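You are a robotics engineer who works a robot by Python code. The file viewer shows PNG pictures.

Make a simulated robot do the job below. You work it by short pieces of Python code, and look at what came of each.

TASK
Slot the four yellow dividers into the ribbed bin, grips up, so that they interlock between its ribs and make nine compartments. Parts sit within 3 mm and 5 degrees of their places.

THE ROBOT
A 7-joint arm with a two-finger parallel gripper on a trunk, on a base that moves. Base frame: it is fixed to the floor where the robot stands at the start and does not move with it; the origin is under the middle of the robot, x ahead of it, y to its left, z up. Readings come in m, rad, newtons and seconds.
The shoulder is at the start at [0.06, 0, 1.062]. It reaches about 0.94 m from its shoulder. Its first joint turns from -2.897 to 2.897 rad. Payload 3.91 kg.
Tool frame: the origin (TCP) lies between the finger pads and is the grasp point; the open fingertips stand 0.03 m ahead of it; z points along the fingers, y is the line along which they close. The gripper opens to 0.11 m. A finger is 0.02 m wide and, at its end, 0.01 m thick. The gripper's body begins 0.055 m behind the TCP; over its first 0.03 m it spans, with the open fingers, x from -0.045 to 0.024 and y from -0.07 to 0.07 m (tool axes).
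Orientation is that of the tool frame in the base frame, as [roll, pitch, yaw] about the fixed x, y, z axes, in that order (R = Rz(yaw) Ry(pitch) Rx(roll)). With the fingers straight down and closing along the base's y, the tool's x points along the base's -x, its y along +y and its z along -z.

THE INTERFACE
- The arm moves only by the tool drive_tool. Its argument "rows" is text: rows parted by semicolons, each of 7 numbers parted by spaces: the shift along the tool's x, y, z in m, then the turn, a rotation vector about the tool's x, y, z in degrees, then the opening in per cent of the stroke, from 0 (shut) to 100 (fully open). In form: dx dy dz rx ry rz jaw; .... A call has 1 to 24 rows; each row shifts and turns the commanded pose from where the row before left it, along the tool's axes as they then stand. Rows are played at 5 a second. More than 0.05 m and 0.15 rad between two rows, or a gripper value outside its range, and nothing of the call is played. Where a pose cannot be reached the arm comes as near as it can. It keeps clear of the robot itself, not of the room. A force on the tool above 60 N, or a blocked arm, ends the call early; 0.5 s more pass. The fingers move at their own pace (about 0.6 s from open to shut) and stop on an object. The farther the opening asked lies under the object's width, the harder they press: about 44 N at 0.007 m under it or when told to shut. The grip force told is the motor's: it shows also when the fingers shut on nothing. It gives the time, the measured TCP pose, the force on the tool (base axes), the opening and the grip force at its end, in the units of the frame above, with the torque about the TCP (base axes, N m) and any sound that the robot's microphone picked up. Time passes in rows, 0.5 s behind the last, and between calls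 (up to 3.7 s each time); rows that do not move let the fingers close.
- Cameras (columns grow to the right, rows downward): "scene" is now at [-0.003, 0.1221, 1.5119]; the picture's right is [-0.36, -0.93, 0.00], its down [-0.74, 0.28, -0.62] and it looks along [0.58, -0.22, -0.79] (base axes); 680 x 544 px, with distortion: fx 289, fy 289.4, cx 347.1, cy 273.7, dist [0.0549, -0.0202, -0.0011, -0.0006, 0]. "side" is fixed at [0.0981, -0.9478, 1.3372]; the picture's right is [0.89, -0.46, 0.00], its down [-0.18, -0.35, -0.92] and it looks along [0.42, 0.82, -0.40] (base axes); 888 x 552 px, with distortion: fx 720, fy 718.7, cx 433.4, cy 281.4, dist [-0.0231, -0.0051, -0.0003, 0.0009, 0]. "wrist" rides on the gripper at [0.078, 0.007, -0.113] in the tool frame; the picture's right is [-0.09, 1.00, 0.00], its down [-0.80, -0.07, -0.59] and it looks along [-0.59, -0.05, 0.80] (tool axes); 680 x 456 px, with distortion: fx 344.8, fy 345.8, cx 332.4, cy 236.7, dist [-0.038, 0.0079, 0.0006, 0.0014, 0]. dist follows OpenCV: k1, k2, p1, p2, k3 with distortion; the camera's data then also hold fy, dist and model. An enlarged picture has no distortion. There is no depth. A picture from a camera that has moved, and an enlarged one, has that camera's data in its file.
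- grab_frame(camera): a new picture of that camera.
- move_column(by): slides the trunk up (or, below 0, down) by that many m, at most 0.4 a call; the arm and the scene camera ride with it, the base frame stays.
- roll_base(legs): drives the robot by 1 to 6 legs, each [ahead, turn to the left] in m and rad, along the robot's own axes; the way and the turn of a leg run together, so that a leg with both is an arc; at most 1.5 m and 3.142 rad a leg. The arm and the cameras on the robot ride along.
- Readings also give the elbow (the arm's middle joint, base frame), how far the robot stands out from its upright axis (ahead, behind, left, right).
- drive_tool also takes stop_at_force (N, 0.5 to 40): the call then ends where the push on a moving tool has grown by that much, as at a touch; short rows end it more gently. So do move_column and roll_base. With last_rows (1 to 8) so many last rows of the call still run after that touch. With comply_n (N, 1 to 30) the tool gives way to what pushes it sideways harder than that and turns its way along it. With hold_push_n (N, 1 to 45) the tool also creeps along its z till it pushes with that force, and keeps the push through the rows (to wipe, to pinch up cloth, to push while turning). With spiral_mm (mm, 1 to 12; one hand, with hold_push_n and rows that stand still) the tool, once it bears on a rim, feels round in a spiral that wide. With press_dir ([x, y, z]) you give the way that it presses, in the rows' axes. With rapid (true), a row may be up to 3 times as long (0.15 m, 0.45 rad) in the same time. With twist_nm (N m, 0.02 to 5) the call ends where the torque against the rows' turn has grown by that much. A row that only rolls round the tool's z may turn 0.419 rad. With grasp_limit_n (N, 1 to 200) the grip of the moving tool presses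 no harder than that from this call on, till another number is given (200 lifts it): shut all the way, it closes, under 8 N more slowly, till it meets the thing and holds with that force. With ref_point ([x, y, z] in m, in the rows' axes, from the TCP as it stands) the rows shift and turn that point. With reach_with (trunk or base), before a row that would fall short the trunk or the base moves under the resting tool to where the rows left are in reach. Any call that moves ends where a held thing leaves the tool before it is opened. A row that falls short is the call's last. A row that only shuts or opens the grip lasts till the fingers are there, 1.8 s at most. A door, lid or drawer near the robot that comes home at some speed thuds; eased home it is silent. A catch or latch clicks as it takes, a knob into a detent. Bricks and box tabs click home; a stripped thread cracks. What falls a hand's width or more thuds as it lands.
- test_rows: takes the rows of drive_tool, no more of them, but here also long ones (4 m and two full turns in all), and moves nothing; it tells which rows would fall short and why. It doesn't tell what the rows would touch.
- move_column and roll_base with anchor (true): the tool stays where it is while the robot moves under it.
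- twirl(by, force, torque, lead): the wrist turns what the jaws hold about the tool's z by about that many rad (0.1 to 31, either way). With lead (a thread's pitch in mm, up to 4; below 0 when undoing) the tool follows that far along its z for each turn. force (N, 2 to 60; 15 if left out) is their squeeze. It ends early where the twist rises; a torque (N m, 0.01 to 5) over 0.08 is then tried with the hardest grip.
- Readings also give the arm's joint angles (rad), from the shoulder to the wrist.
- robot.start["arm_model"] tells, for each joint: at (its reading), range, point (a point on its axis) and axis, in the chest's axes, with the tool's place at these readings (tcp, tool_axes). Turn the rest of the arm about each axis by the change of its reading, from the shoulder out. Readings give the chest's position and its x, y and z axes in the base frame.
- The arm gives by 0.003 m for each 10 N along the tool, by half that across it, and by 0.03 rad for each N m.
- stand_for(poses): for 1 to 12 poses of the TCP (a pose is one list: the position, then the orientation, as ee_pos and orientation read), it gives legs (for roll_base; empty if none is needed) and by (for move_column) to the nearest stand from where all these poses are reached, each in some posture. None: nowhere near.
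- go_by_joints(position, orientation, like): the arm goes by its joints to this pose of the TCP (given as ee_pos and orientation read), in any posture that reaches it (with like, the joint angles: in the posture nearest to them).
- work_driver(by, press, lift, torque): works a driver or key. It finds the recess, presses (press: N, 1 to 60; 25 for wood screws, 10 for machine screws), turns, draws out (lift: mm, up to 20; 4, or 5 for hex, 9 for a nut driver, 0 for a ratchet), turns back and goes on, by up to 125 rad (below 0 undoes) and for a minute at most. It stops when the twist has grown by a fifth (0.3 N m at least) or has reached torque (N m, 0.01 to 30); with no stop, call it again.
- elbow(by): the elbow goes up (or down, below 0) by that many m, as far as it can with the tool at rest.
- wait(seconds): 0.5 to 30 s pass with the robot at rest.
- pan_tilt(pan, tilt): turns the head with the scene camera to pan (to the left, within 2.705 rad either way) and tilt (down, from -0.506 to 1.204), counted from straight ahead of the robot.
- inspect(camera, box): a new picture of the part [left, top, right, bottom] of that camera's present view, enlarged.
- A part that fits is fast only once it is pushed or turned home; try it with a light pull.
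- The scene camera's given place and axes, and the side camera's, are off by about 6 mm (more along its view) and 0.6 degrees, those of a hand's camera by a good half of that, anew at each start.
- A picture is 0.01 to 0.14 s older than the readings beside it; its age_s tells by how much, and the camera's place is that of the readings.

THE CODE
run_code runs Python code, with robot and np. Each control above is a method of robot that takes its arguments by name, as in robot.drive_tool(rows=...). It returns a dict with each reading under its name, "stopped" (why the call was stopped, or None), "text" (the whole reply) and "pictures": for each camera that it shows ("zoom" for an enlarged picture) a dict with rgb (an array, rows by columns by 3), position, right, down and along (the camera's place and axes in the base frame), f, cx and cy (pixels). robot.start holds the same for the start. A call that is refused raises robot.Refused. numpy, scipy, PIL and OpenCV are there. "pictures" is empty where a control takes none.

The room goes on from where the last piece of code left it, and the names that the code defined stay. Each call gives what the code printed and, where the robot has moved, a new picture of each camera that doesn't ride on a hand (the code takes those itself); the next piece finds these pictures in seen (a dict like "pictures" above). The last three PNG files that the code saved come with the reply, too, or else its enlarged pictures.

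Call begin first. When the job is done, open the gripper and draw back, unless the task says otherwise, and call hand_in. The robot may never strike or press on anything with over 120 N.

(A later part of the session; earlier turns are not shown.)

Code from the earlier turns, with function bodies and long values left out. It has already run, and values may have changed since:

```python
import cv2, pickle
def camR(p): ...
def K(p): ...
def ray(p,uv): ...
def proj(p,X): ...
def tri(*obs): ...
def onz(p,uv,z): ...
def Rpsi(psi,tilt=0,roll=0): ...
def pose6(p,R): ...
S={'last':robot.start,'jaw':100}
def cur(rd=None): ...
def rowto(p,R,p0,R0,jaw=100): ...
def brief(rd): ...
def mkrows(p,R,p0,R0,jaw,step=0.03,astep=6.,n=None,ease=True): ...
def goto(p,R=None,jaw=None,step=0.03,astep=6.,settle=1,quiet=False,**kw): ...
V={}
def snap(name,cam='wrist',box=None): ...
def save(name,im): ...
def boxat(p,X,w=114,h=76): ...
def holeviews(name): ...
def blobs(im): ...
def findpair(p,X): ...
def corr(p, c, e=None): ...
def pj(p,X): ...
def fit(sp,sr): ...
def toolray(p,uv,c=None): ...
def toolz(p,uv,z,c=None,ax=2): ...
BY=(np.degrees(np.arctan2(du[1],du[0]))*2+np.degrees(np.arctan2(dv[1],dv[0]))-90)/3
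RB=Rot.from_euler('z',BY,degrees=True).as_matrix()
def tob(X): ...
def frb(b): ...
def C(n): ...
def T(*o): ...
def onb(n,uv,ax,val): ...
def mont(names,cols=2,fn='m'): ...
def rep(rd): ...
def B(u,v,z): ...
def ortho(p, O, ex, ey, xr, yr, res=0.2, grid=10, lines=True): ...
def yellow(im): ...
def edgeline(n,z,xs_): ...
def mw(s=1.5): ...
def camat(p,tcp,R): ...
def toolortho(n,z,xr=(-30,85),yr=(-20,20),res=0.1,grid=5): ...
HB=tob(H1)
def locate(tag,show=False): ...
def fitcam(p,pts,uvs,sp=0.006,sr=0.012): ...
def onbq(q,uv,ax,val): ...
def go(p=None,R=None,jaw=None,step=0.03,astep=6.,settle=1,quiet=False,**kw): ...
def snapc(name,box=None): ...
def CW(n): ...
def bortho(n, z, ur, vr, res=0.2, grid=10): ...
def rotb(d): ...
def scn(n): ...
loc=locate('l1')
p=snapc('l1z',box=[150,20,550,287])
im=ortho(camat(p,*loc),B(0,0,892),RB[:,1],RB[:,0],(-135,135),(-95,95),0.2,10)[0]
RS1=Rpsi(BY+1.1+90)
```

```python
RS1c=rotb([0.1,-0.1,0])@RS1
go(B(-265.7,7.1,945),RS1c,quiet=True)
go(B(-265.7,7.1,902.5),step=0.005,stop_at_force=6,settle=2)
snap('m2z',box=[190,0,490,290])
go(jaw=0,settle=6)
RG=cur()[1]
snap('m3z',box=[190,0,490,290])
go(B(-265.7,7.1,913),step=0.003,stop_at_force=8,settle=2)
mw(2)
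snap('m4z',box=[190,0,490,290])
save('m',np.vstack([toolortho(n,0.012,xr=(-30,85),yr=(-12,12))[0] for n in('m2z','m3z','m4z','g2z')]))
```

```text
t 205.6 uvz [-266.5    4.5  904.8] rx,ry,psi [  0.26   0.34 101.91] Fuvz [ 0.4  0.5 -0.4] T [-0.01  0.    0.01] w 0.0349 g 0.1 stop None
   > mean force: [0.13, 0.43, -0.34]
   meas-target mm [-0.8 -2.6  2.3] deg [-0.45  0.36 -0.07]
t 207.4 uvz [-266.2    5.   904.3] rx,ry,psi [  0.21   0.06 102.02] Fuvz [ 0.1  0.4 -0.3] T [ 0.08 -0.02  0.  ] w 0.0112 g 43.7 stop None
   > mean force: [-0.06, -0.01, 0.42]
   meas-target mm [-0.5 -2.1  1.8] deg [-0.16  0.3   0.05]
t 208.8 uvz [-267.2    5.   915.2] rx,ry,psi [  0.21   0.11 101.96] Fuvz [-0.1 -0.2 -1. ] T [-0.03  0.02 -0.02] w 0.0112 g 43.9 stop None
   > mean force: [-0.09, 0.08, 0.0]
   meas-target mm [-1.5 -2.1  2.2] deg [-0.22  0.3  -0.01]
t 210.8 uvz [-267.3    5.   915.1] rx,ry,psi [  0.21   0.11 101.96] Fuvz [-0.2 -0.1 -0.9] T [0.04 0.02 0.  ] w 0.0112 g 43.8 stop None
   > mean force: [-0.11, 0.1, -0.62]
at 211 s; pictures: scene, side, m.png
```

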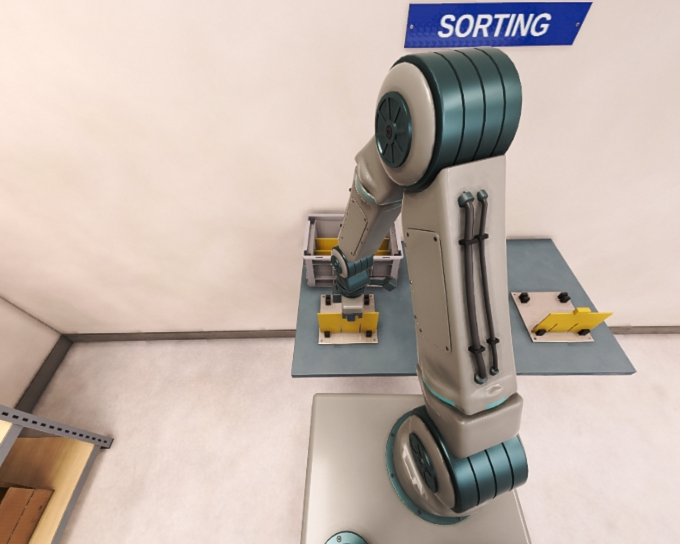

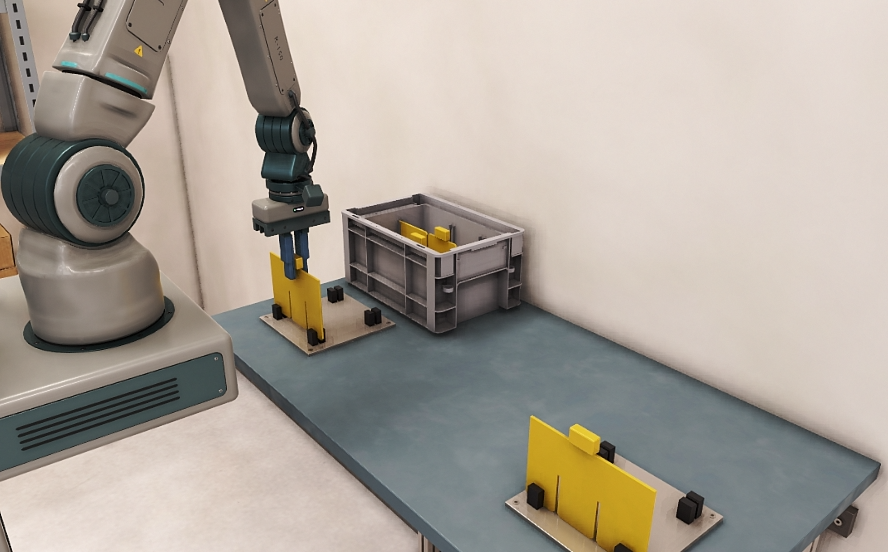

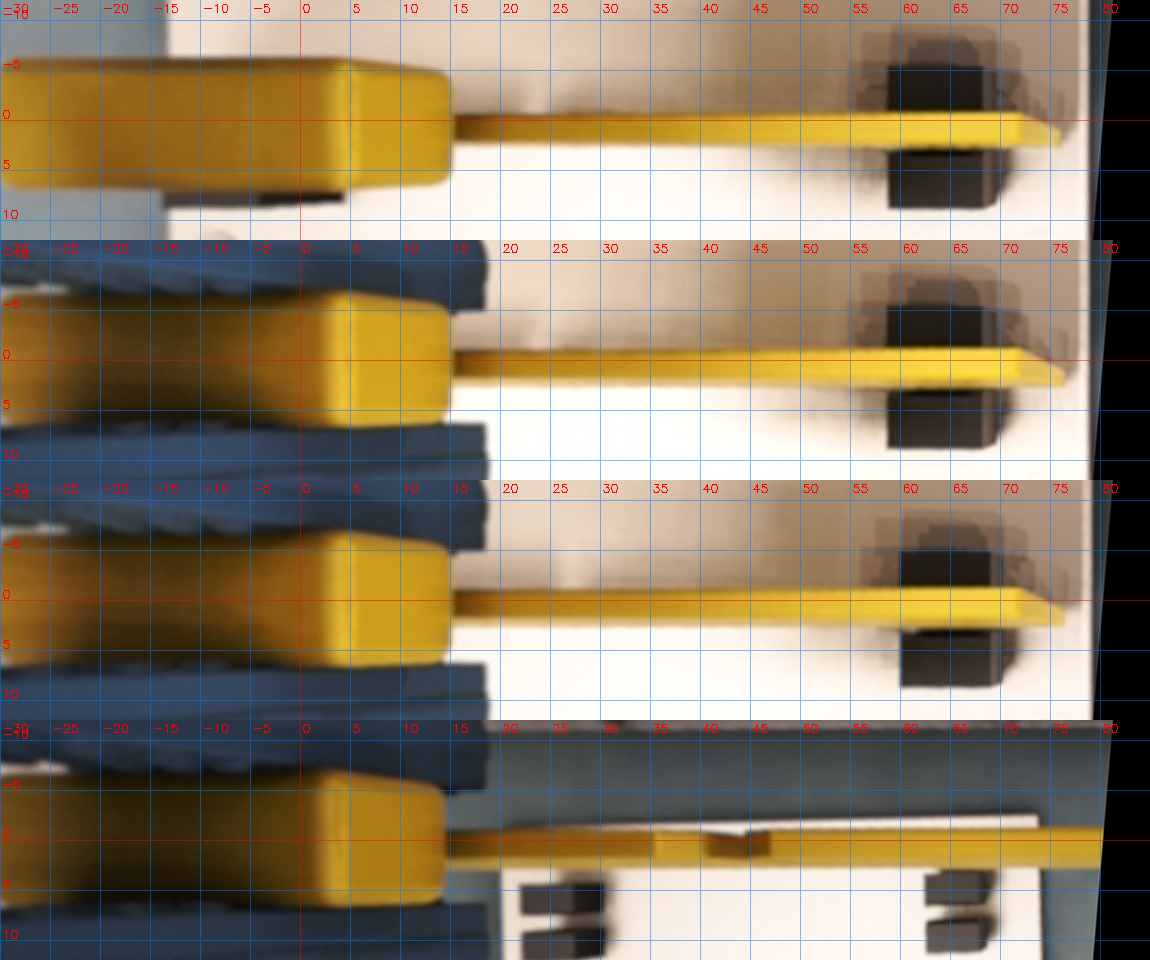

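```python
rd=go(B(-265.7,7.1,950),step=0.004,settle=2,stop_at_force=8)
if not rd['stopped']: rd=go(B(-255,7.1,1065),step=0.007,settle=0)
Ri=Rpsi(BY)
if not rd['stopped']: rd=go(B(-150,29.5,1065),Ri,step=0.012,astep=4,settle=0)
if not rd['stopped']: rd=go(B(-7.3,30,1065),Ri,step=0.012,settle=0)
if not rd['stopped']: rd=go(B(-7.3,30,1052),Ri,step=0.005,settle=3)
loc=locate('n1')
snapc('n1z',box=[190,0,490,290])
save('m',np.vstack([toolortho(n,0.012,xr=(-30,85),yr=(-12,12))[0] for n in('m4z','n1z')]))
snap('n1s','scene',[295,185,415,281]);snap('n1d','side',[350,130,540,270])
mont(['n1','n1s'],fn='m2');save('m3',V['n1d']['rgb'])
```

```text
t 213.4 uvz [-266.4    5.5  953. ] rx,ry,psi [  0.21   0.   101.96] Fuvz [ 0.3 -0.6 -1. ] T [-0.05  0.01  0.02] w 0.0112 g 44.0 stop None
   > mean force: [-0.3, 0.0, -0.14]
   meas-target mm [-0.7 -1.6  3. ] deg [-0.1   0.31 -0.01]
t 217.3 uvz [-257.     5.8 1068.2] rx,ry,psi [  0.21   0.11 101.96] Fuvz [-0.2 -0.6 -1.5] T [-0.01 -0.04  0.02] w 0.0112 g 43.5 stop None
   meas-target mm [-2.  -1.3  3.2] deg [-0.22  0.3  -0.01]
t 222.2 uvz [-151.2   27.5 1066.8] rx,ry,psi [-0.32  0.4  11.09] Fuvz [-0.6 -0.4 -0.8] T [-0.01  0.03 -0.01] w 0.0112 g 43.8 stop None
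   meas-target mm [-1.2 -2.   1.8] deg [-0.32  0.4   0.22]
t 225.0 uvz [  -8.8   27.5 1066.8] rx,ry,psi [-0.21  0.29 10.75] Fuvz [-0.4 -0.2 -0.1] T [0.02 0.02 0.  ] w 0.0112 g 43.5 stop None
   meas-target mm [-1.5 -2.5  1.8] deg [-0.21  0.29 -0.12]
t 226.2 uvz [  -7.5   28.8 1052.3] rx,ry,psi [-0.21  0.29 10.75] Fuvz [ 0.3  0.6 -0.9] T [0.02 0.01 0.02] w 0.0112 g 43.9 stop None
   > mean force: [0.4, -0.23, -0.52]
   meas-target mm [-0.2 -1.2  0.3] deg [-0.21  0.29 -0.12]
too few holes 2
at 226 s; pictures: scene, side, m.png, m2.png, m3.png
```

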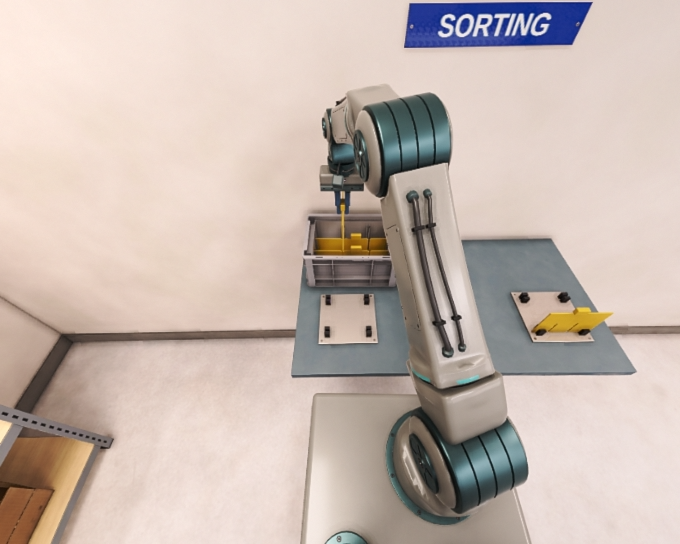

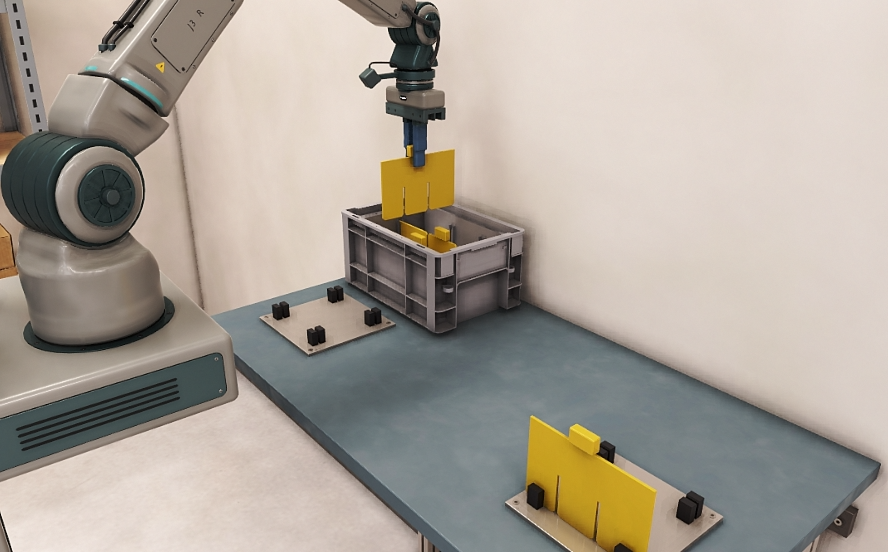

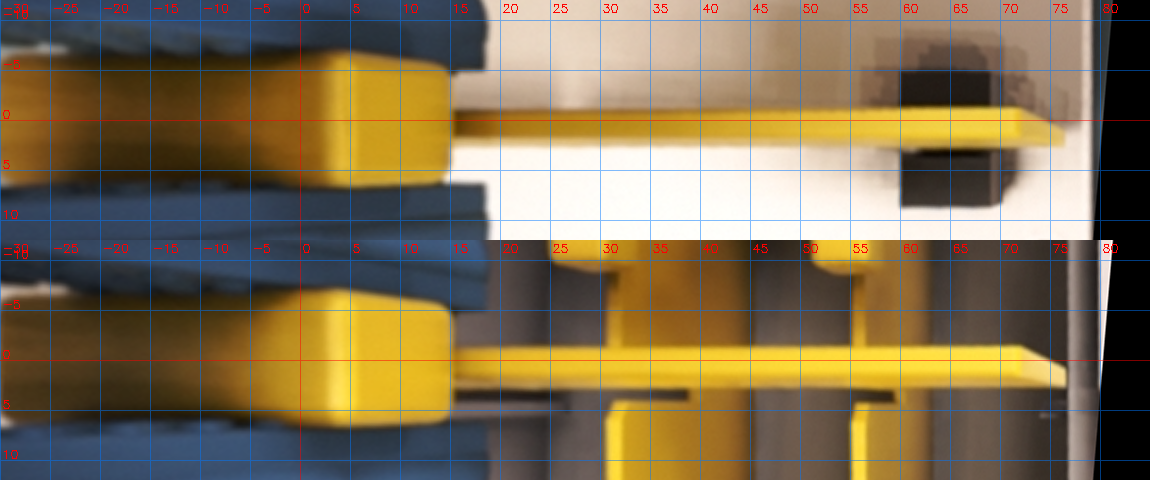

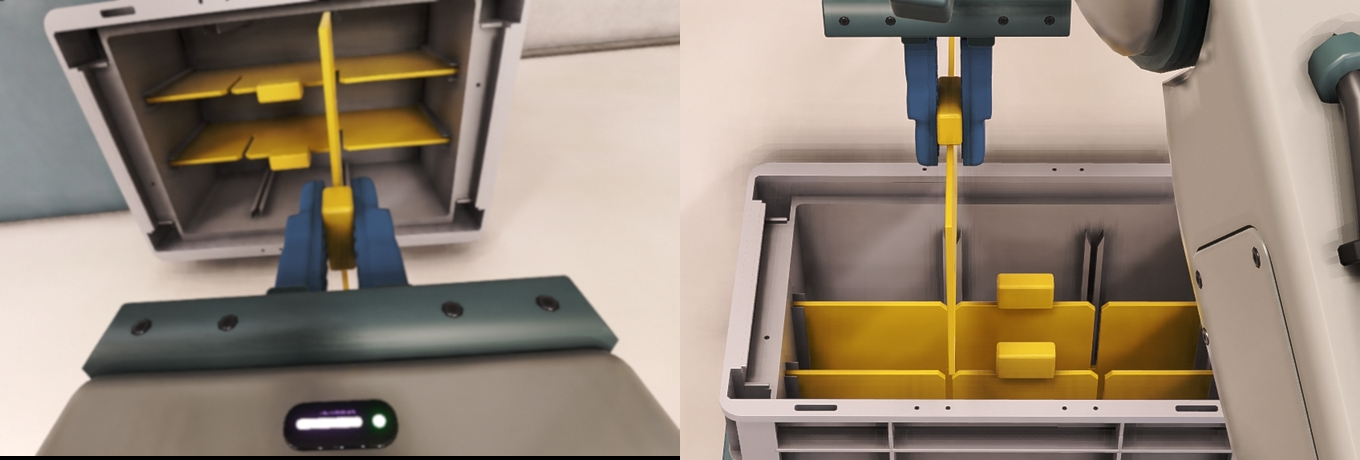

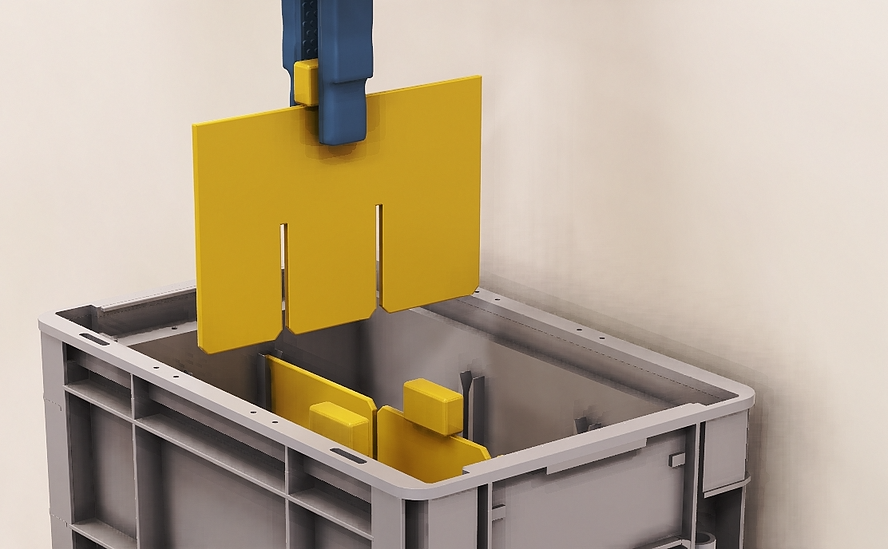

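```python
def refine(im,uv,r=6):
    g=cv2.cvtColor(im,cv2.COLOR_RGB2GRAY).astype(float);x,y=int(round(uv[0])),int(round(uv[1]))
    w=g[y-r+2:y+r-1,x-r:x+r+1];d=np.clip(np.median(w)-w-25,0,None);yy,xx=np.mgrid[y-r+2:y+r-1,x-r:x+r+1]
    return ((d*xx).sum()/d.sum(),(d*yy).sum()/d.sum())
p=V['n1d'];idx=[3,2,1,0,6,5,4]
uv=[refine(p['rgb'],u) for u in[(156,368),(176,377),(254,412),(275,422),(498,299),(579,330),(602,338)]];print(np.round(uv,1))
cd=fitcam(p,frb(HB[idx]),uv);QD=corr(p,cd)
def sde(n):
    p=dict(V[n])
    for k in('position','right','down','along'):p[k]=QD[k]
    return p
a=ortho(sde('n1d'),B(0,27.9,0),RB[:,0],-RB[:,2],(-100,100),(-1060,-915),0.2,10)[0]
q=scn('n1s')
b=ortho(q,B(-79.5,0,0),-RB[:,1],-RB[:,2],(-60,0),(-1060,-915),0.2,10)[0]
save('m',np.hstack([a,b]))
print(pj(q,frb(HB)))
```

```text
[[155.7 367.2]
 [175.6 376.2]
 [252.8 411.9]
 [274.6 421.7]
 [497.1 298.8]
 [578.7 329.4]
 [601.6 337.8]]
fitcam [ 1.4 -1.7  9.7 -0.7 -3.4 -2. ] res [ 0.3 -0.1  0.2  0.   0.1 -0.  -0.2  0.  -0.2  0.1 -0.  -0.1 -0.2 -0. ]
[[414.9395 409.0968]
 [383.925  409.0955]
 [267.7228 409.0043]
 [236.746  408.9392]
 [401.5546 169.7835]
 [374.2612 169.8084]
 [271.861  169.7381]
 [244.6122 169.7296]]
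at 226 s; pictures: m.png
```

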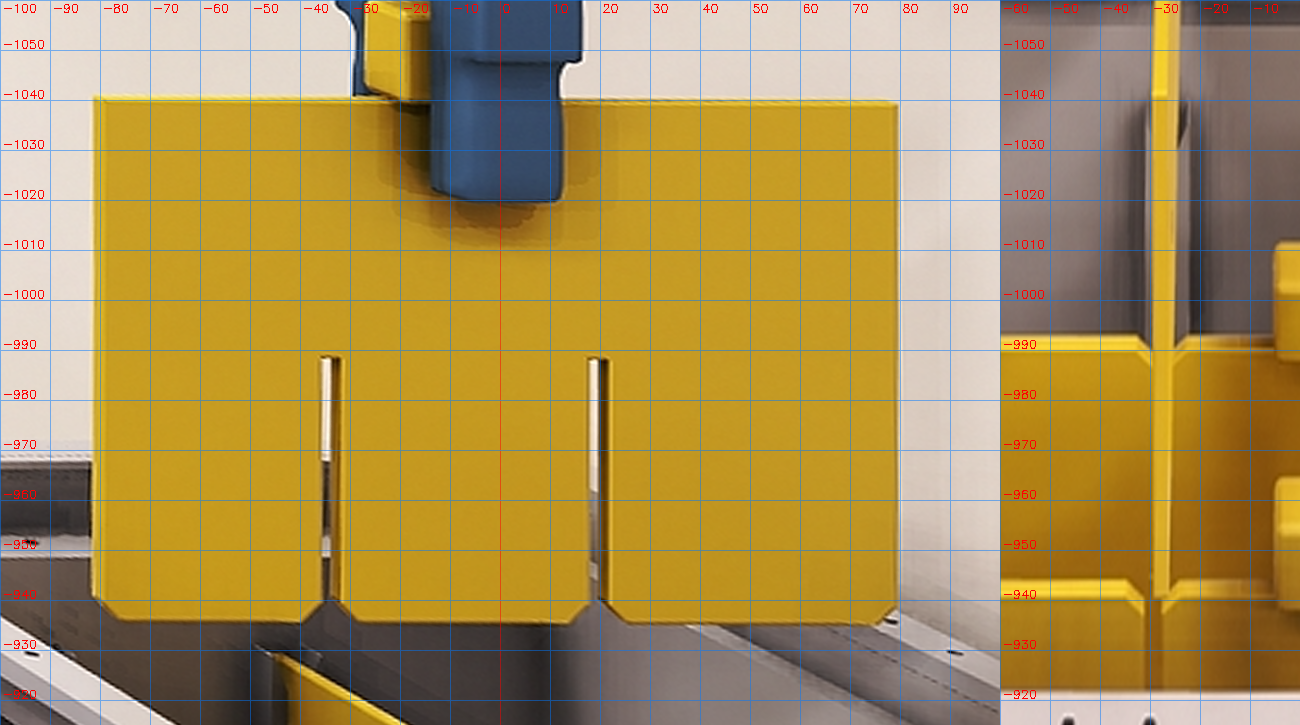

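```python
Ri=rotb([0.1,-0.2,0.05])@Rpsi(BY)
go(B(-6.3,31.5,1045),Ri,step=0.005,settle=1,quiet=True)
rd=go(B(-6.3,31.5,1016),step=0.003,settle=3,stop_at_force=3)
def shortcheck(tag,v,z0):
    snap(tag+'s','scene',[295,185,415,281]);snap(tag+'d','side',[370,150,510,260]);snapc(tag+'z',box=[190,0,490,290])
    a=ortho(sde(tag+'d'),B(0,v-1.5,0),RB[:,0],-RB[:,2],(-100,100),(-z0,-z0+145),0.2,10)[0]
    b=ortho(scn(tag+'s'),B(-79.5,0,0),-RB[:,1],-RB[:,2],(-v-30,-v+30),(-z0,-z0+145),0.2,10)[0]
    save('m',np.hstack([a,b]))
    save('m2',toolortho(tag+'z',(S['cmd'][0][2]-0.892),xr=(-10,85),yr=(-20,20))[0])
shortcheck('n2',29.4,1025)
```

```text
t 229.7 uvz [  -7.1   31.  1018.3] rx,ry,psi [-0.21  0.29 10.75] Fuvz [-0.5  0.3 -1.2] T [ 0.01 -0.02 -0.02] w 0.0112 g 43.9 stop None
   > mean force: [-0.06, 0.0, -0.37]
   meas-target mm [-0.8 -0.5  2.3] deg [-0.31  0.49 -0.17]
at 230 s; pictures: scene, side, m.png, m2.png
```

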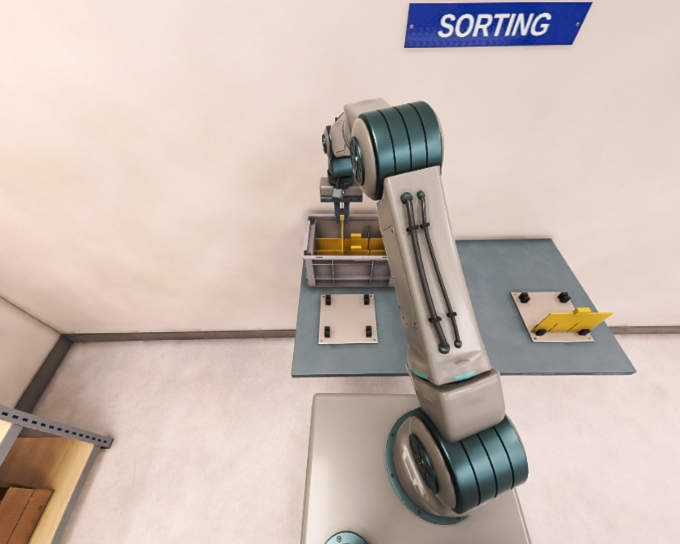

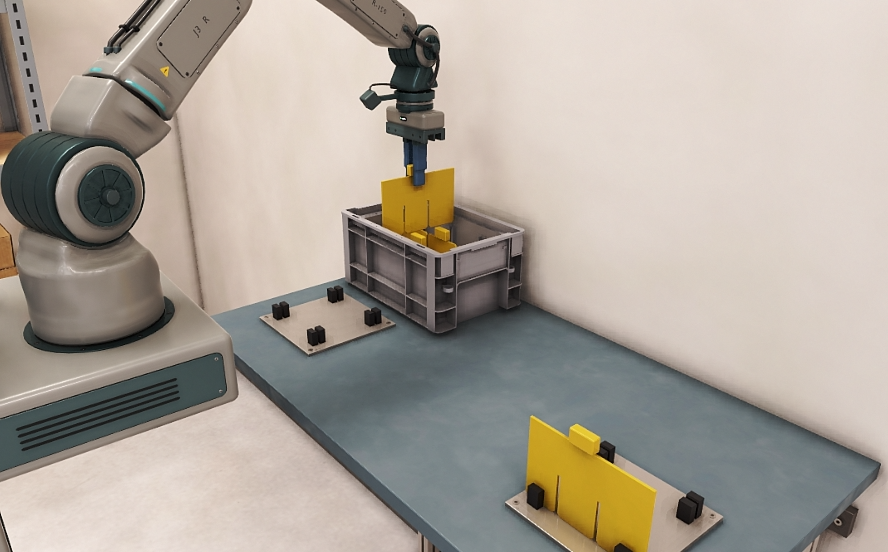

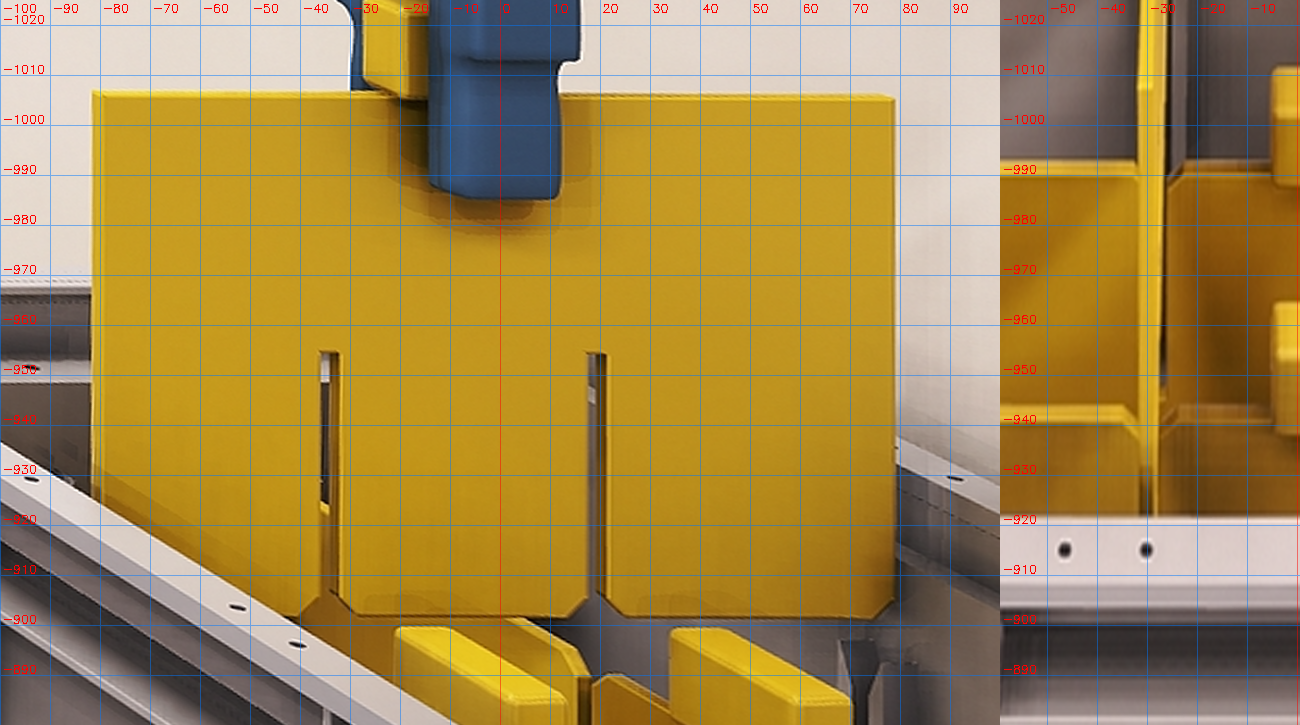

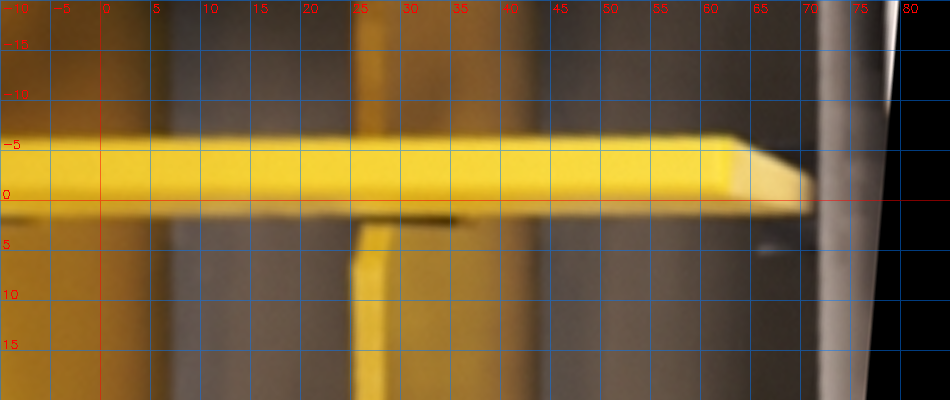

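```python
for z in(992,955,925,908):
    rd=go(B(-6.3,31.1,z),step=0.003,settle=3,stop_at_force=4)
    if rd['stopped']:break
else:
    rd=go(B(-6.3,31.1,897),step=0.001,settle=2,stop_at_force=3)
mw(1)
snap('n4z',box=[190,0,490,290]);snap('n4')
save('m',np.vstack([toolortho(n,0.012,xr=(-30,85),yr=(-15,15))[0] for n in ['n1z','n4z']]))
snap('n4s','scene',[295,195,415,291]);mont(['n4','n4s'],fn='m2')
```

```text
t 232.3 uvz [ -7.1  30.2 993.4] rx,ry,psi [-0.21  0.29 10.75] Fuvz [-0.7  0.1 -0.4] T [-0.01  0.04 -0.03] w 0.0112 g 43.9 stop None
   > mean force: [0.07, 0.22, -0.63]
   meas-target mm [-0.8 -0.9  1.4] deg [-0.31  0.49 -0.17]
t 235.7 uvz [ -7.9  31.4 957.2] rx,ry,psi [-0.21  0.29 10.75] Fuvz [ 0.1 -0.3 -1.5] T [-0.   -0.02  0.01] w 0.0112 g 44.2 stop None
   > mean force: [-0.09, -0.19, -0.8]
   meas-target mm [-1.6  0.3  2.2] deg [-0.31  0.49 -0.17]
t 238.5 uvz [ -6.2  29.6 927.3] rx,ry,psi [-0.21  0.29 10.75] Fuvz [ 0.3  0.3 -0.9] T [-0.   -0.02  0.01] w 0.0112 g 43.9 stop None
   > mean force: [0.06, -0.37, -0.46]
   meas-target mm [ 0.1 -1.5  2.3] deg [-0.31  0.49 -0.17]
t 240.5 uvz [ -6.5  29.6 910.3] rx,ry,psi [-0.21  0.29 10.75] Fuvz [-0.2 -0.2  0. ] T [-0.04 -0.02  0.  ] w 0.0112 g 43.8 stop None
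   > mean force: [-0.34, 0.04, -0.49]
   meas-target mm [-0.2 -1.5  2.3] deg [-0.31  0.49 -0.17]
t 243.3 uvz [ -7.5  29.8 903.5] rx,ry,psi [-0.26  0.   10.75] Fuvz [-0.7 -0.1  0.1] T [-0.01 -0.02 -0.01] w 0.0112 g 44.1 stop stopped in row 11: the force on the tool changed by as much as was asked; the commanded pose now lies on the row's line, as far along as the tool got
   > stopped in row 11: the force on the tool changed by as much as was asked; the commanded pose now lies on the row's line, as far along as the tool got
   meas-target mm [-1.2 -1.3  6.5] deg [-0.36  0.2  -0.18]
t 244.3 uvz [ -7.5  29.8 903.5] rx,ry,psi [-0.26  0.   10.75] Fuvz [-0.1 -0.5  0.3] T [-0.01  0.    0.  ] w 0.0112 g 44.2 stop None
   > mean force: [-0.12, -0.23, 0.08]
at 244 s; pictures: scene, side, m.png, m2.png
```

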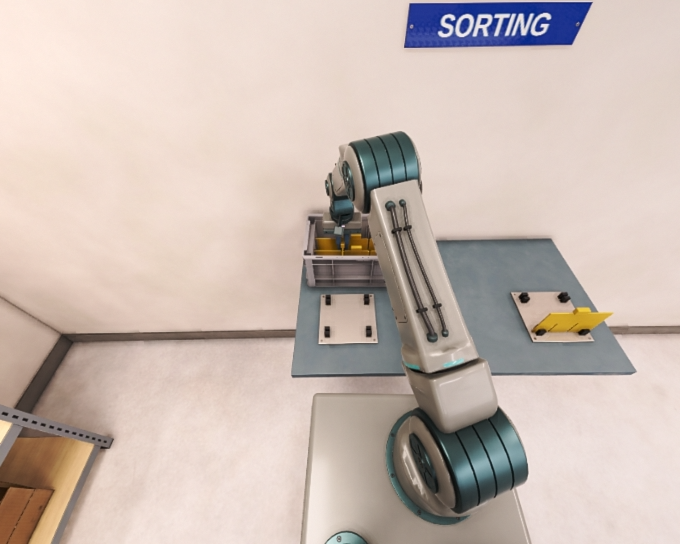

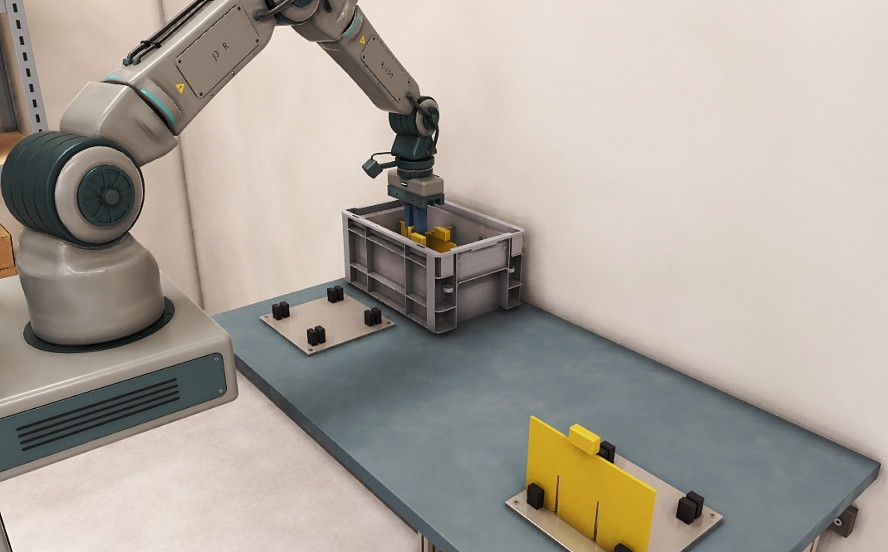

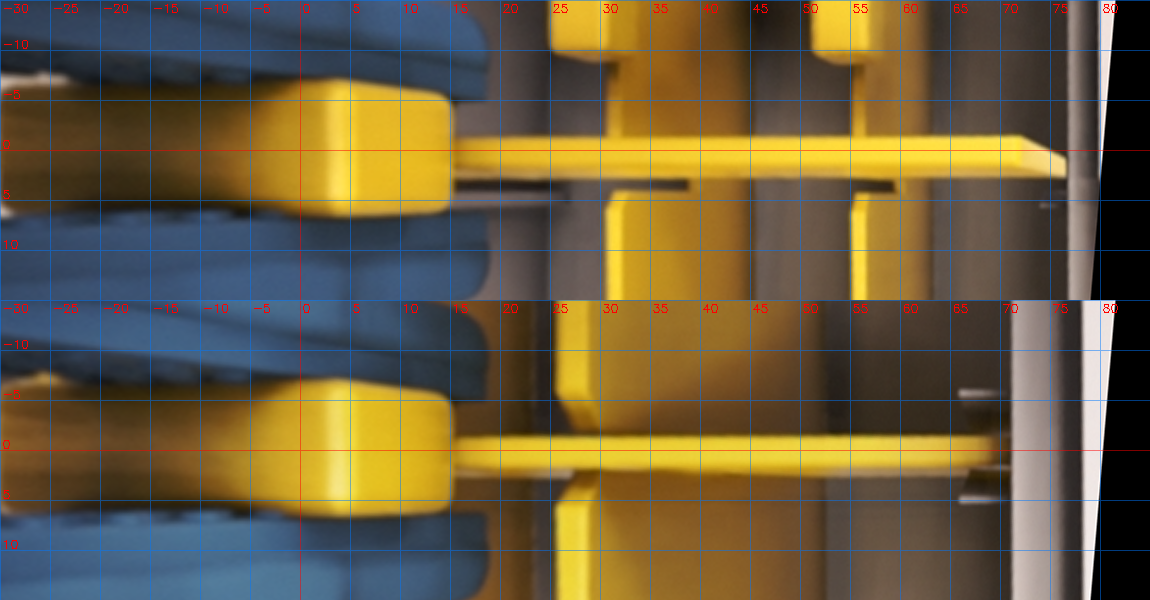

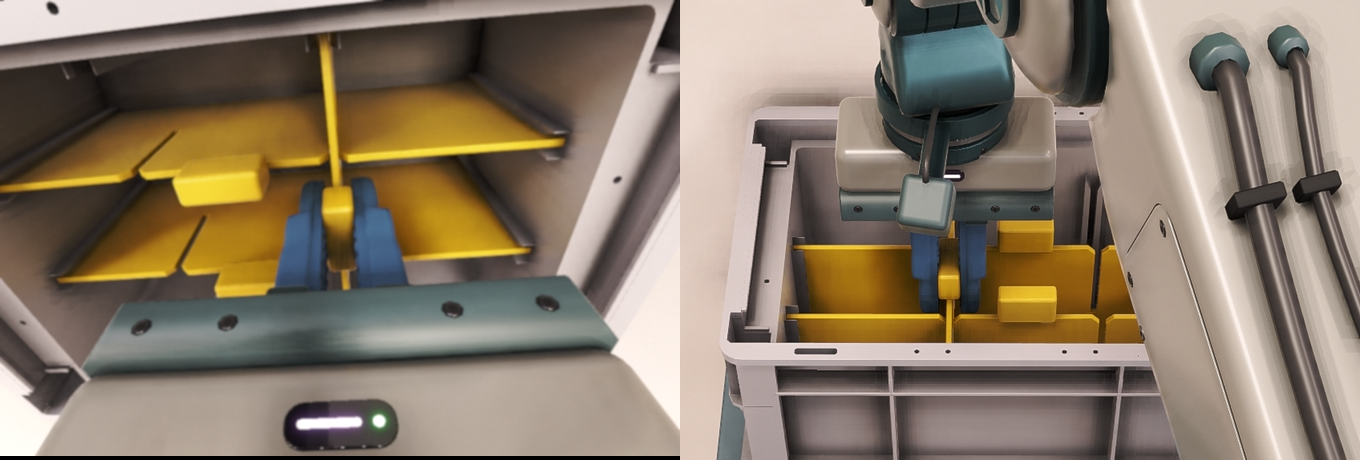

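```python
go(jaw=22,settle=3)
go(B(-6.3,31.1,960),step=0.005,stop_at_force=5)
go(B(-20,31,1050),Rpsi(BY),step=0.02,jaw=32,settle=2)
snap('o1s','scene',[295,195,415,291]);save('m2',V['o1s']['rgb'])
go(B(-150,-300,1050),Rpsi(BY-45),quiet=True)
RS2=Rpsi(BY+1.1-90)
go(B(-256.5,-590.3,1000),RS2,quiet=True)
go(B(-256.5,-590.3,950),step=0.015,settle=2)
print(S['last']['joint angles'])
snap('o1z',box=[190,0,490,290])
save('m',np.vstack([toolortho('o1z',0.058,xr=(-50,85))[0],toolortho('o1z',0.040,xr=(-50,85))[0]]))
```

```text
t 245.6 uvz [ -7.3  30.  903.3] rx,ry,psi [-0.26  0.   10.75] Fuvz [ 1.  -0.6 -0.5] T [-0.02  0.02  0.02] w 0.024 g 0.2 stop None
   > mean force: [-0.14, 0.05, -0.04]
   meas-target mm [-1.  -1.1 -0.2] deg [-0.36  0.2  -0.18]
t 248.7 uvz [ -6.7  29.8 958.5] rx,ry,psi [-0.26  0.   10.75] Fuvz [ 0.5  0.5 -0.7] T [ 0.02  0.01 -0.01] w 0.024 g 0.1 stop None
   meas-target mm [-0.4 -1.3 -1.5] deg [-0.36  0.2  -0.18]
t 250.3 uvz [ -19.7   30.  1049.6] rx,ry,psi [-0.32  0.34 10.98] Fuvz [ 1.  -0.3  0.2] T [ 0.02 -0.    0.01] w 0.0349 g 0.0 stop None
   > mean force: [0.03, -0.04, -0.17]
   meas-target mm [ 0.3 -1.  -0.4] deg [-0.32  0.34  0.1 ]
t 257.2 uvz [-256.6 -592.1  953.1] rx,ry,psi [ -0.55  -0.06 -78.01] Fuvz [ 0.3 -0.1 -0.5] T [ 0.03 -0.05  0.02] w 0.0349 g 0.1 stop None
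   > mean force: [0.0, -0.13, -0.57]
   meas-target mm [-0.1 -1.8  3.1] deg [-0.07  0.55  0.01]
[0.593, 0.817, -0.497, 1.574, 0.461, 0.873, 0.283]
at 257 s; pictures: scene, side, m2.png, m.png
```

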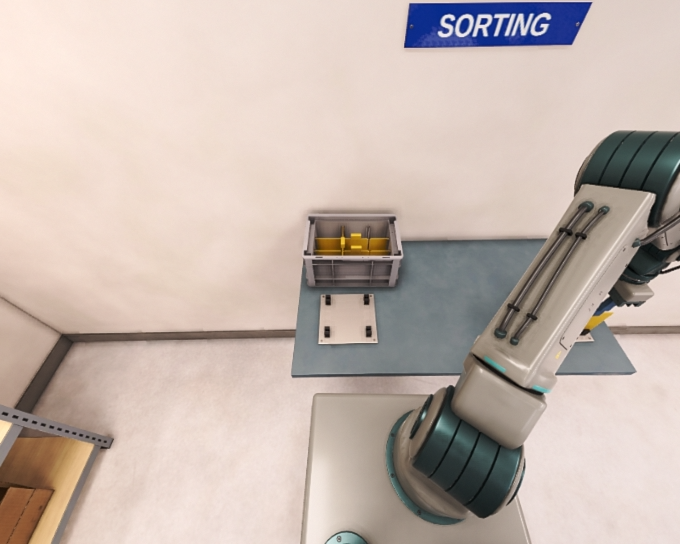

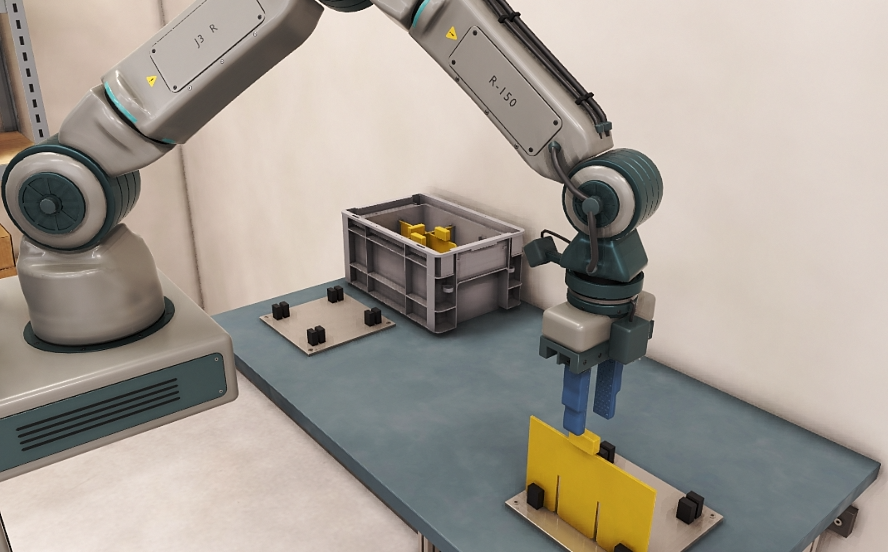

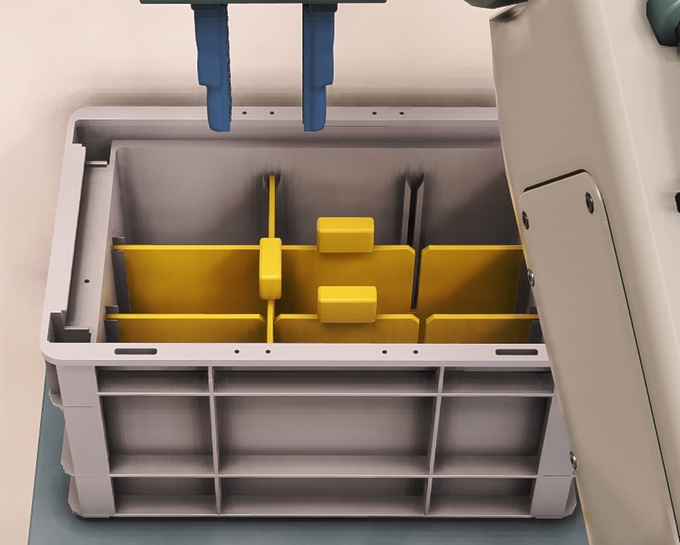

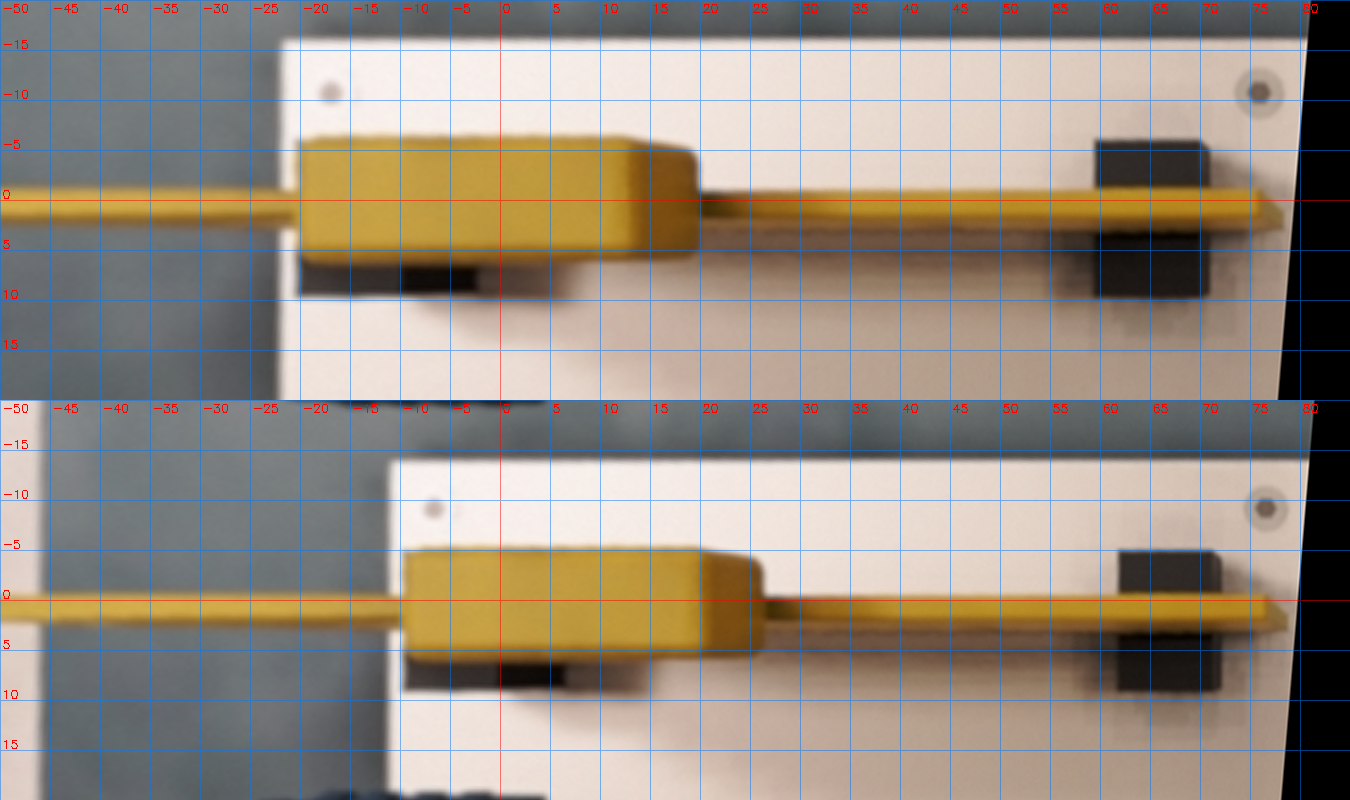

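```python
RS2c=rotb([0,-0.35,0])@RS2
go(B(-256.9,-586.8,945),RS2c,quiet=True)
go(B(-256.9,-586.8,901.5),step=0.005,stop_at_force=6,settle=2)
snap('p2z',box=[190,0,490,290])
go(jaw=0,settle=6)
snap('p3z',box=[190,0,490,290])
go(B(-256.9,-586.8,912),step=0.003,stop_at_force=8,settle=2)
mw(2)
snap('p4z',box=[190,0,490,290])
save('m',np.vstack([toolortho(n,0.012,xr=(-30,85),yr=(-12,12))[0] for n in('p2z','p3z','p4z','m4z')]))
```

```text
t 260.1 uvz [-255.7 -588.9  905.4] rx,ry,psi [  0.02  -0.06 -78.13] Fuvz [ 0.5 -0.4  0. ] T [ 0.01 -0.02 -0.03] w 0.0349 g 0.1 stop None
   > mean force: [0.06, 0.0, 0.05]
   meas-target mm [ 1.2 -2.1  3.9] deg [-0.06  0.33 -0.1 ]
t 261.9 uvz [-255.7 -589.   905.4] rx,ry,psi [  0.09  -0.11 -78.13] Fuvz [ 0.8 -0.2  0.4] T [ 0.02  0.03 -0.02] w 0.011 g 43.6 stop None
   > mean force: [0.18, 0.14, 0.35]
   meas-target mm [ 1.2 -2.2  3.9] deg [-0.11  0.26 -0.1 ]
t 263.3 uvz [-255.9 -591.   917.1] rx,ry,psi [  0.02  -0.06 -78.13] Fuvz [ 0.2  1.  -0.2] T [ 0.02  0.02 -0.02] w 0.011 g 43.8 stop None
   > mean force: [0.47, 0.39, -0.33]
   meas-target mm [ 1.  -4.2  5.1] deg [-0.06  0.33 -0.1 ]
t 265.3 uvz [-255.9 -591.   916.9] rx,ry,psi [  0.02  -0.06 -78.13] Fuvz [ 0.2 -0.5 -1.3] T [-0.01 -0.02 -0.01] w 0.011 g 44.1 stop None
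   > mean force: [0.03, 0.03, -0.28]
at 265 s; pictures: scene, side, m.png
```

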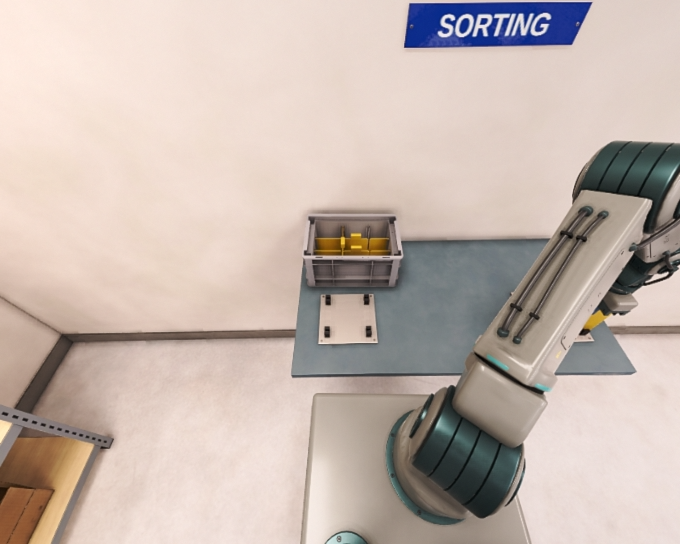

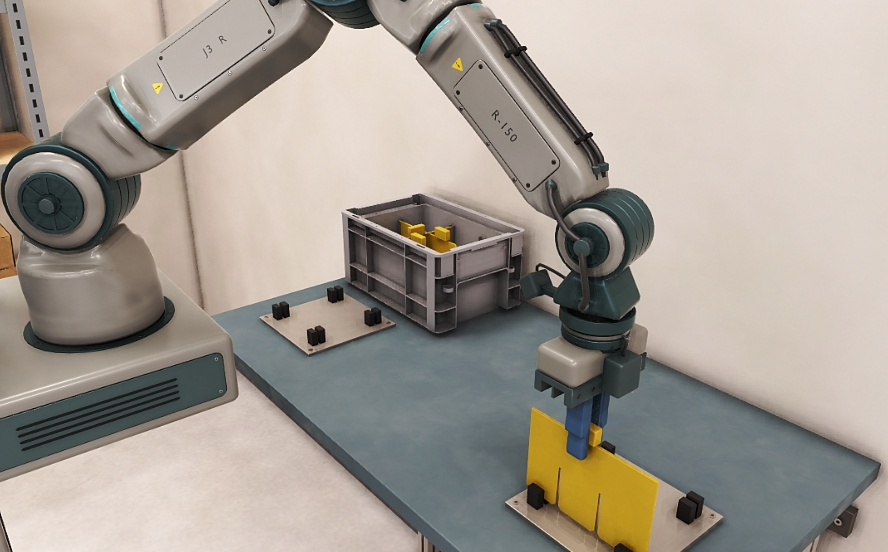

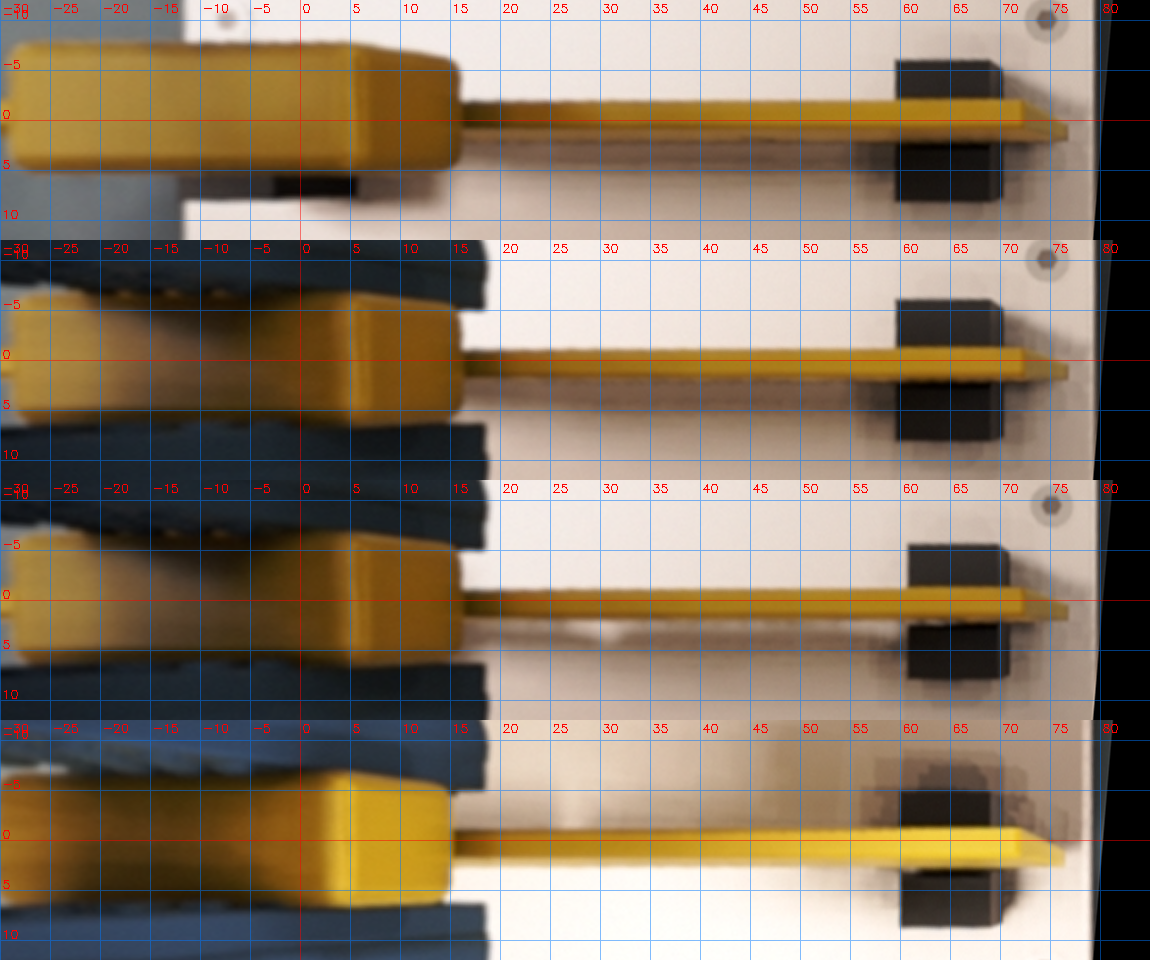

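```python
rd=go(B(-256.9,-586.8,950),step=0.004,settle=2,stop_at_force=8)
snap('p5z',box=[190,0,490,290])
if not rd['stopped']: rd=go(B(-250,-570,1000),step=0.006,settle=0)
if not rd['stopped']: rd=go(B(-190,-400,1065),Rpsi(BY-45),step=0.012,astep=4,settle=0)
Ri=rotb([0.1,-0.2,0.05])@Rpsi(BY)
if not rd['stopped']: rd=go(B(-110,-200,1065),Ri,step=0.015,astep=4,settle=0)
if not rd['stopped']: rd=go(B(-6.3,-52.8,1065),Ri,step=0.012,settle=0)
if not rd['stopped']: rd=go(B(-6.3,-52.8,1052),Ri,step=0.005,settle=3)
shortcheck('q1',-54.3,1060)
save('m3',np.vstack([toolortho(n,0.014,xr=(-30,85),yr=(-12,12))[0] for n in('p4z','p5z','q1z')]))
```

```text
t 268.1 uvz [-255.5 -588.6  954.7] rx,ry,psi [  0.02  -0.06 -78.13] Fuvz [ 0.6 -0.5 -0.9] T [ 0.02 -0.    0.06] w 0.011 g 44.0 stop None
   > mean force: [0.23, 0.1, -0.62]
   meas-target mm [ 1.4 -1.8  4.7] deg [-0.06  0.33 -0.1 ]
t 270.3 uvz [-250.9 -571.  1004.3] rx,ry,psi [  0.02  -0.11 -78.13] Fuvz [-0.2 -0.3 -0.2] T [ 0.04 -0.03  0.03] w 0.011 g 43.9 stop None
   meas-target mm [-0.9 -1.   4.3] deg [-0.11  0.32 -0.1 ]
t 273.9 uvz [-189.1 -400.8 1067.5] rx,ry,psi [ -0.55   0.   -34.18] Fuvz [ 0.7  0.4 -1.5] T [-0.02 -0.01  0.03] w 0.011 g 43.8 stop None
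   meas-target mm [ 0.9 -0.8  2.5] deg [-0.39  0.39 -0.06]
t 277.4 uvz [-107.9 -200.8 1066.2] rx,ry,psi [ 0.03  0.23 10.92] Fuvz [-1.3 -0.9 -0.3] T [0. 0. 0.] w 0.011 g 44.8 stop None
   meas-target mm [ 2.1 -0.8  1.2] deg [-0.07  0.43 -0.  ]
t 281.0 uvz [  -5.5  -52.  1065. ] rx,ry,psi [ 0.03  0.23 10.86] Fuvz [-0.1 -0.2 -0.7] T [-0.   -0.02 -0.01] w 0.011 g 43.6 stop None
   meas-target mm [0.8 0.8 0. ] deg [-0.07  0.43 -0.06]
t 282.2 uvz [  -5.4  -53.2 1052.9] rx,ry,psi [ 0.03  0.23 10.86] Fuvz [ 0.1 -0.  -0.9] T [ 0.03 -0.03  0.01] w 0.011 g 44.2 stop None
   > mean force: [0.02, -0.23, -0.73]
   meas-target mm [ 0.9 -0.4  0.9] deg [-0.07  0.43 -0.06]
at 282 s; pictures: scene, side, m.png, m2.png, m3.png
```

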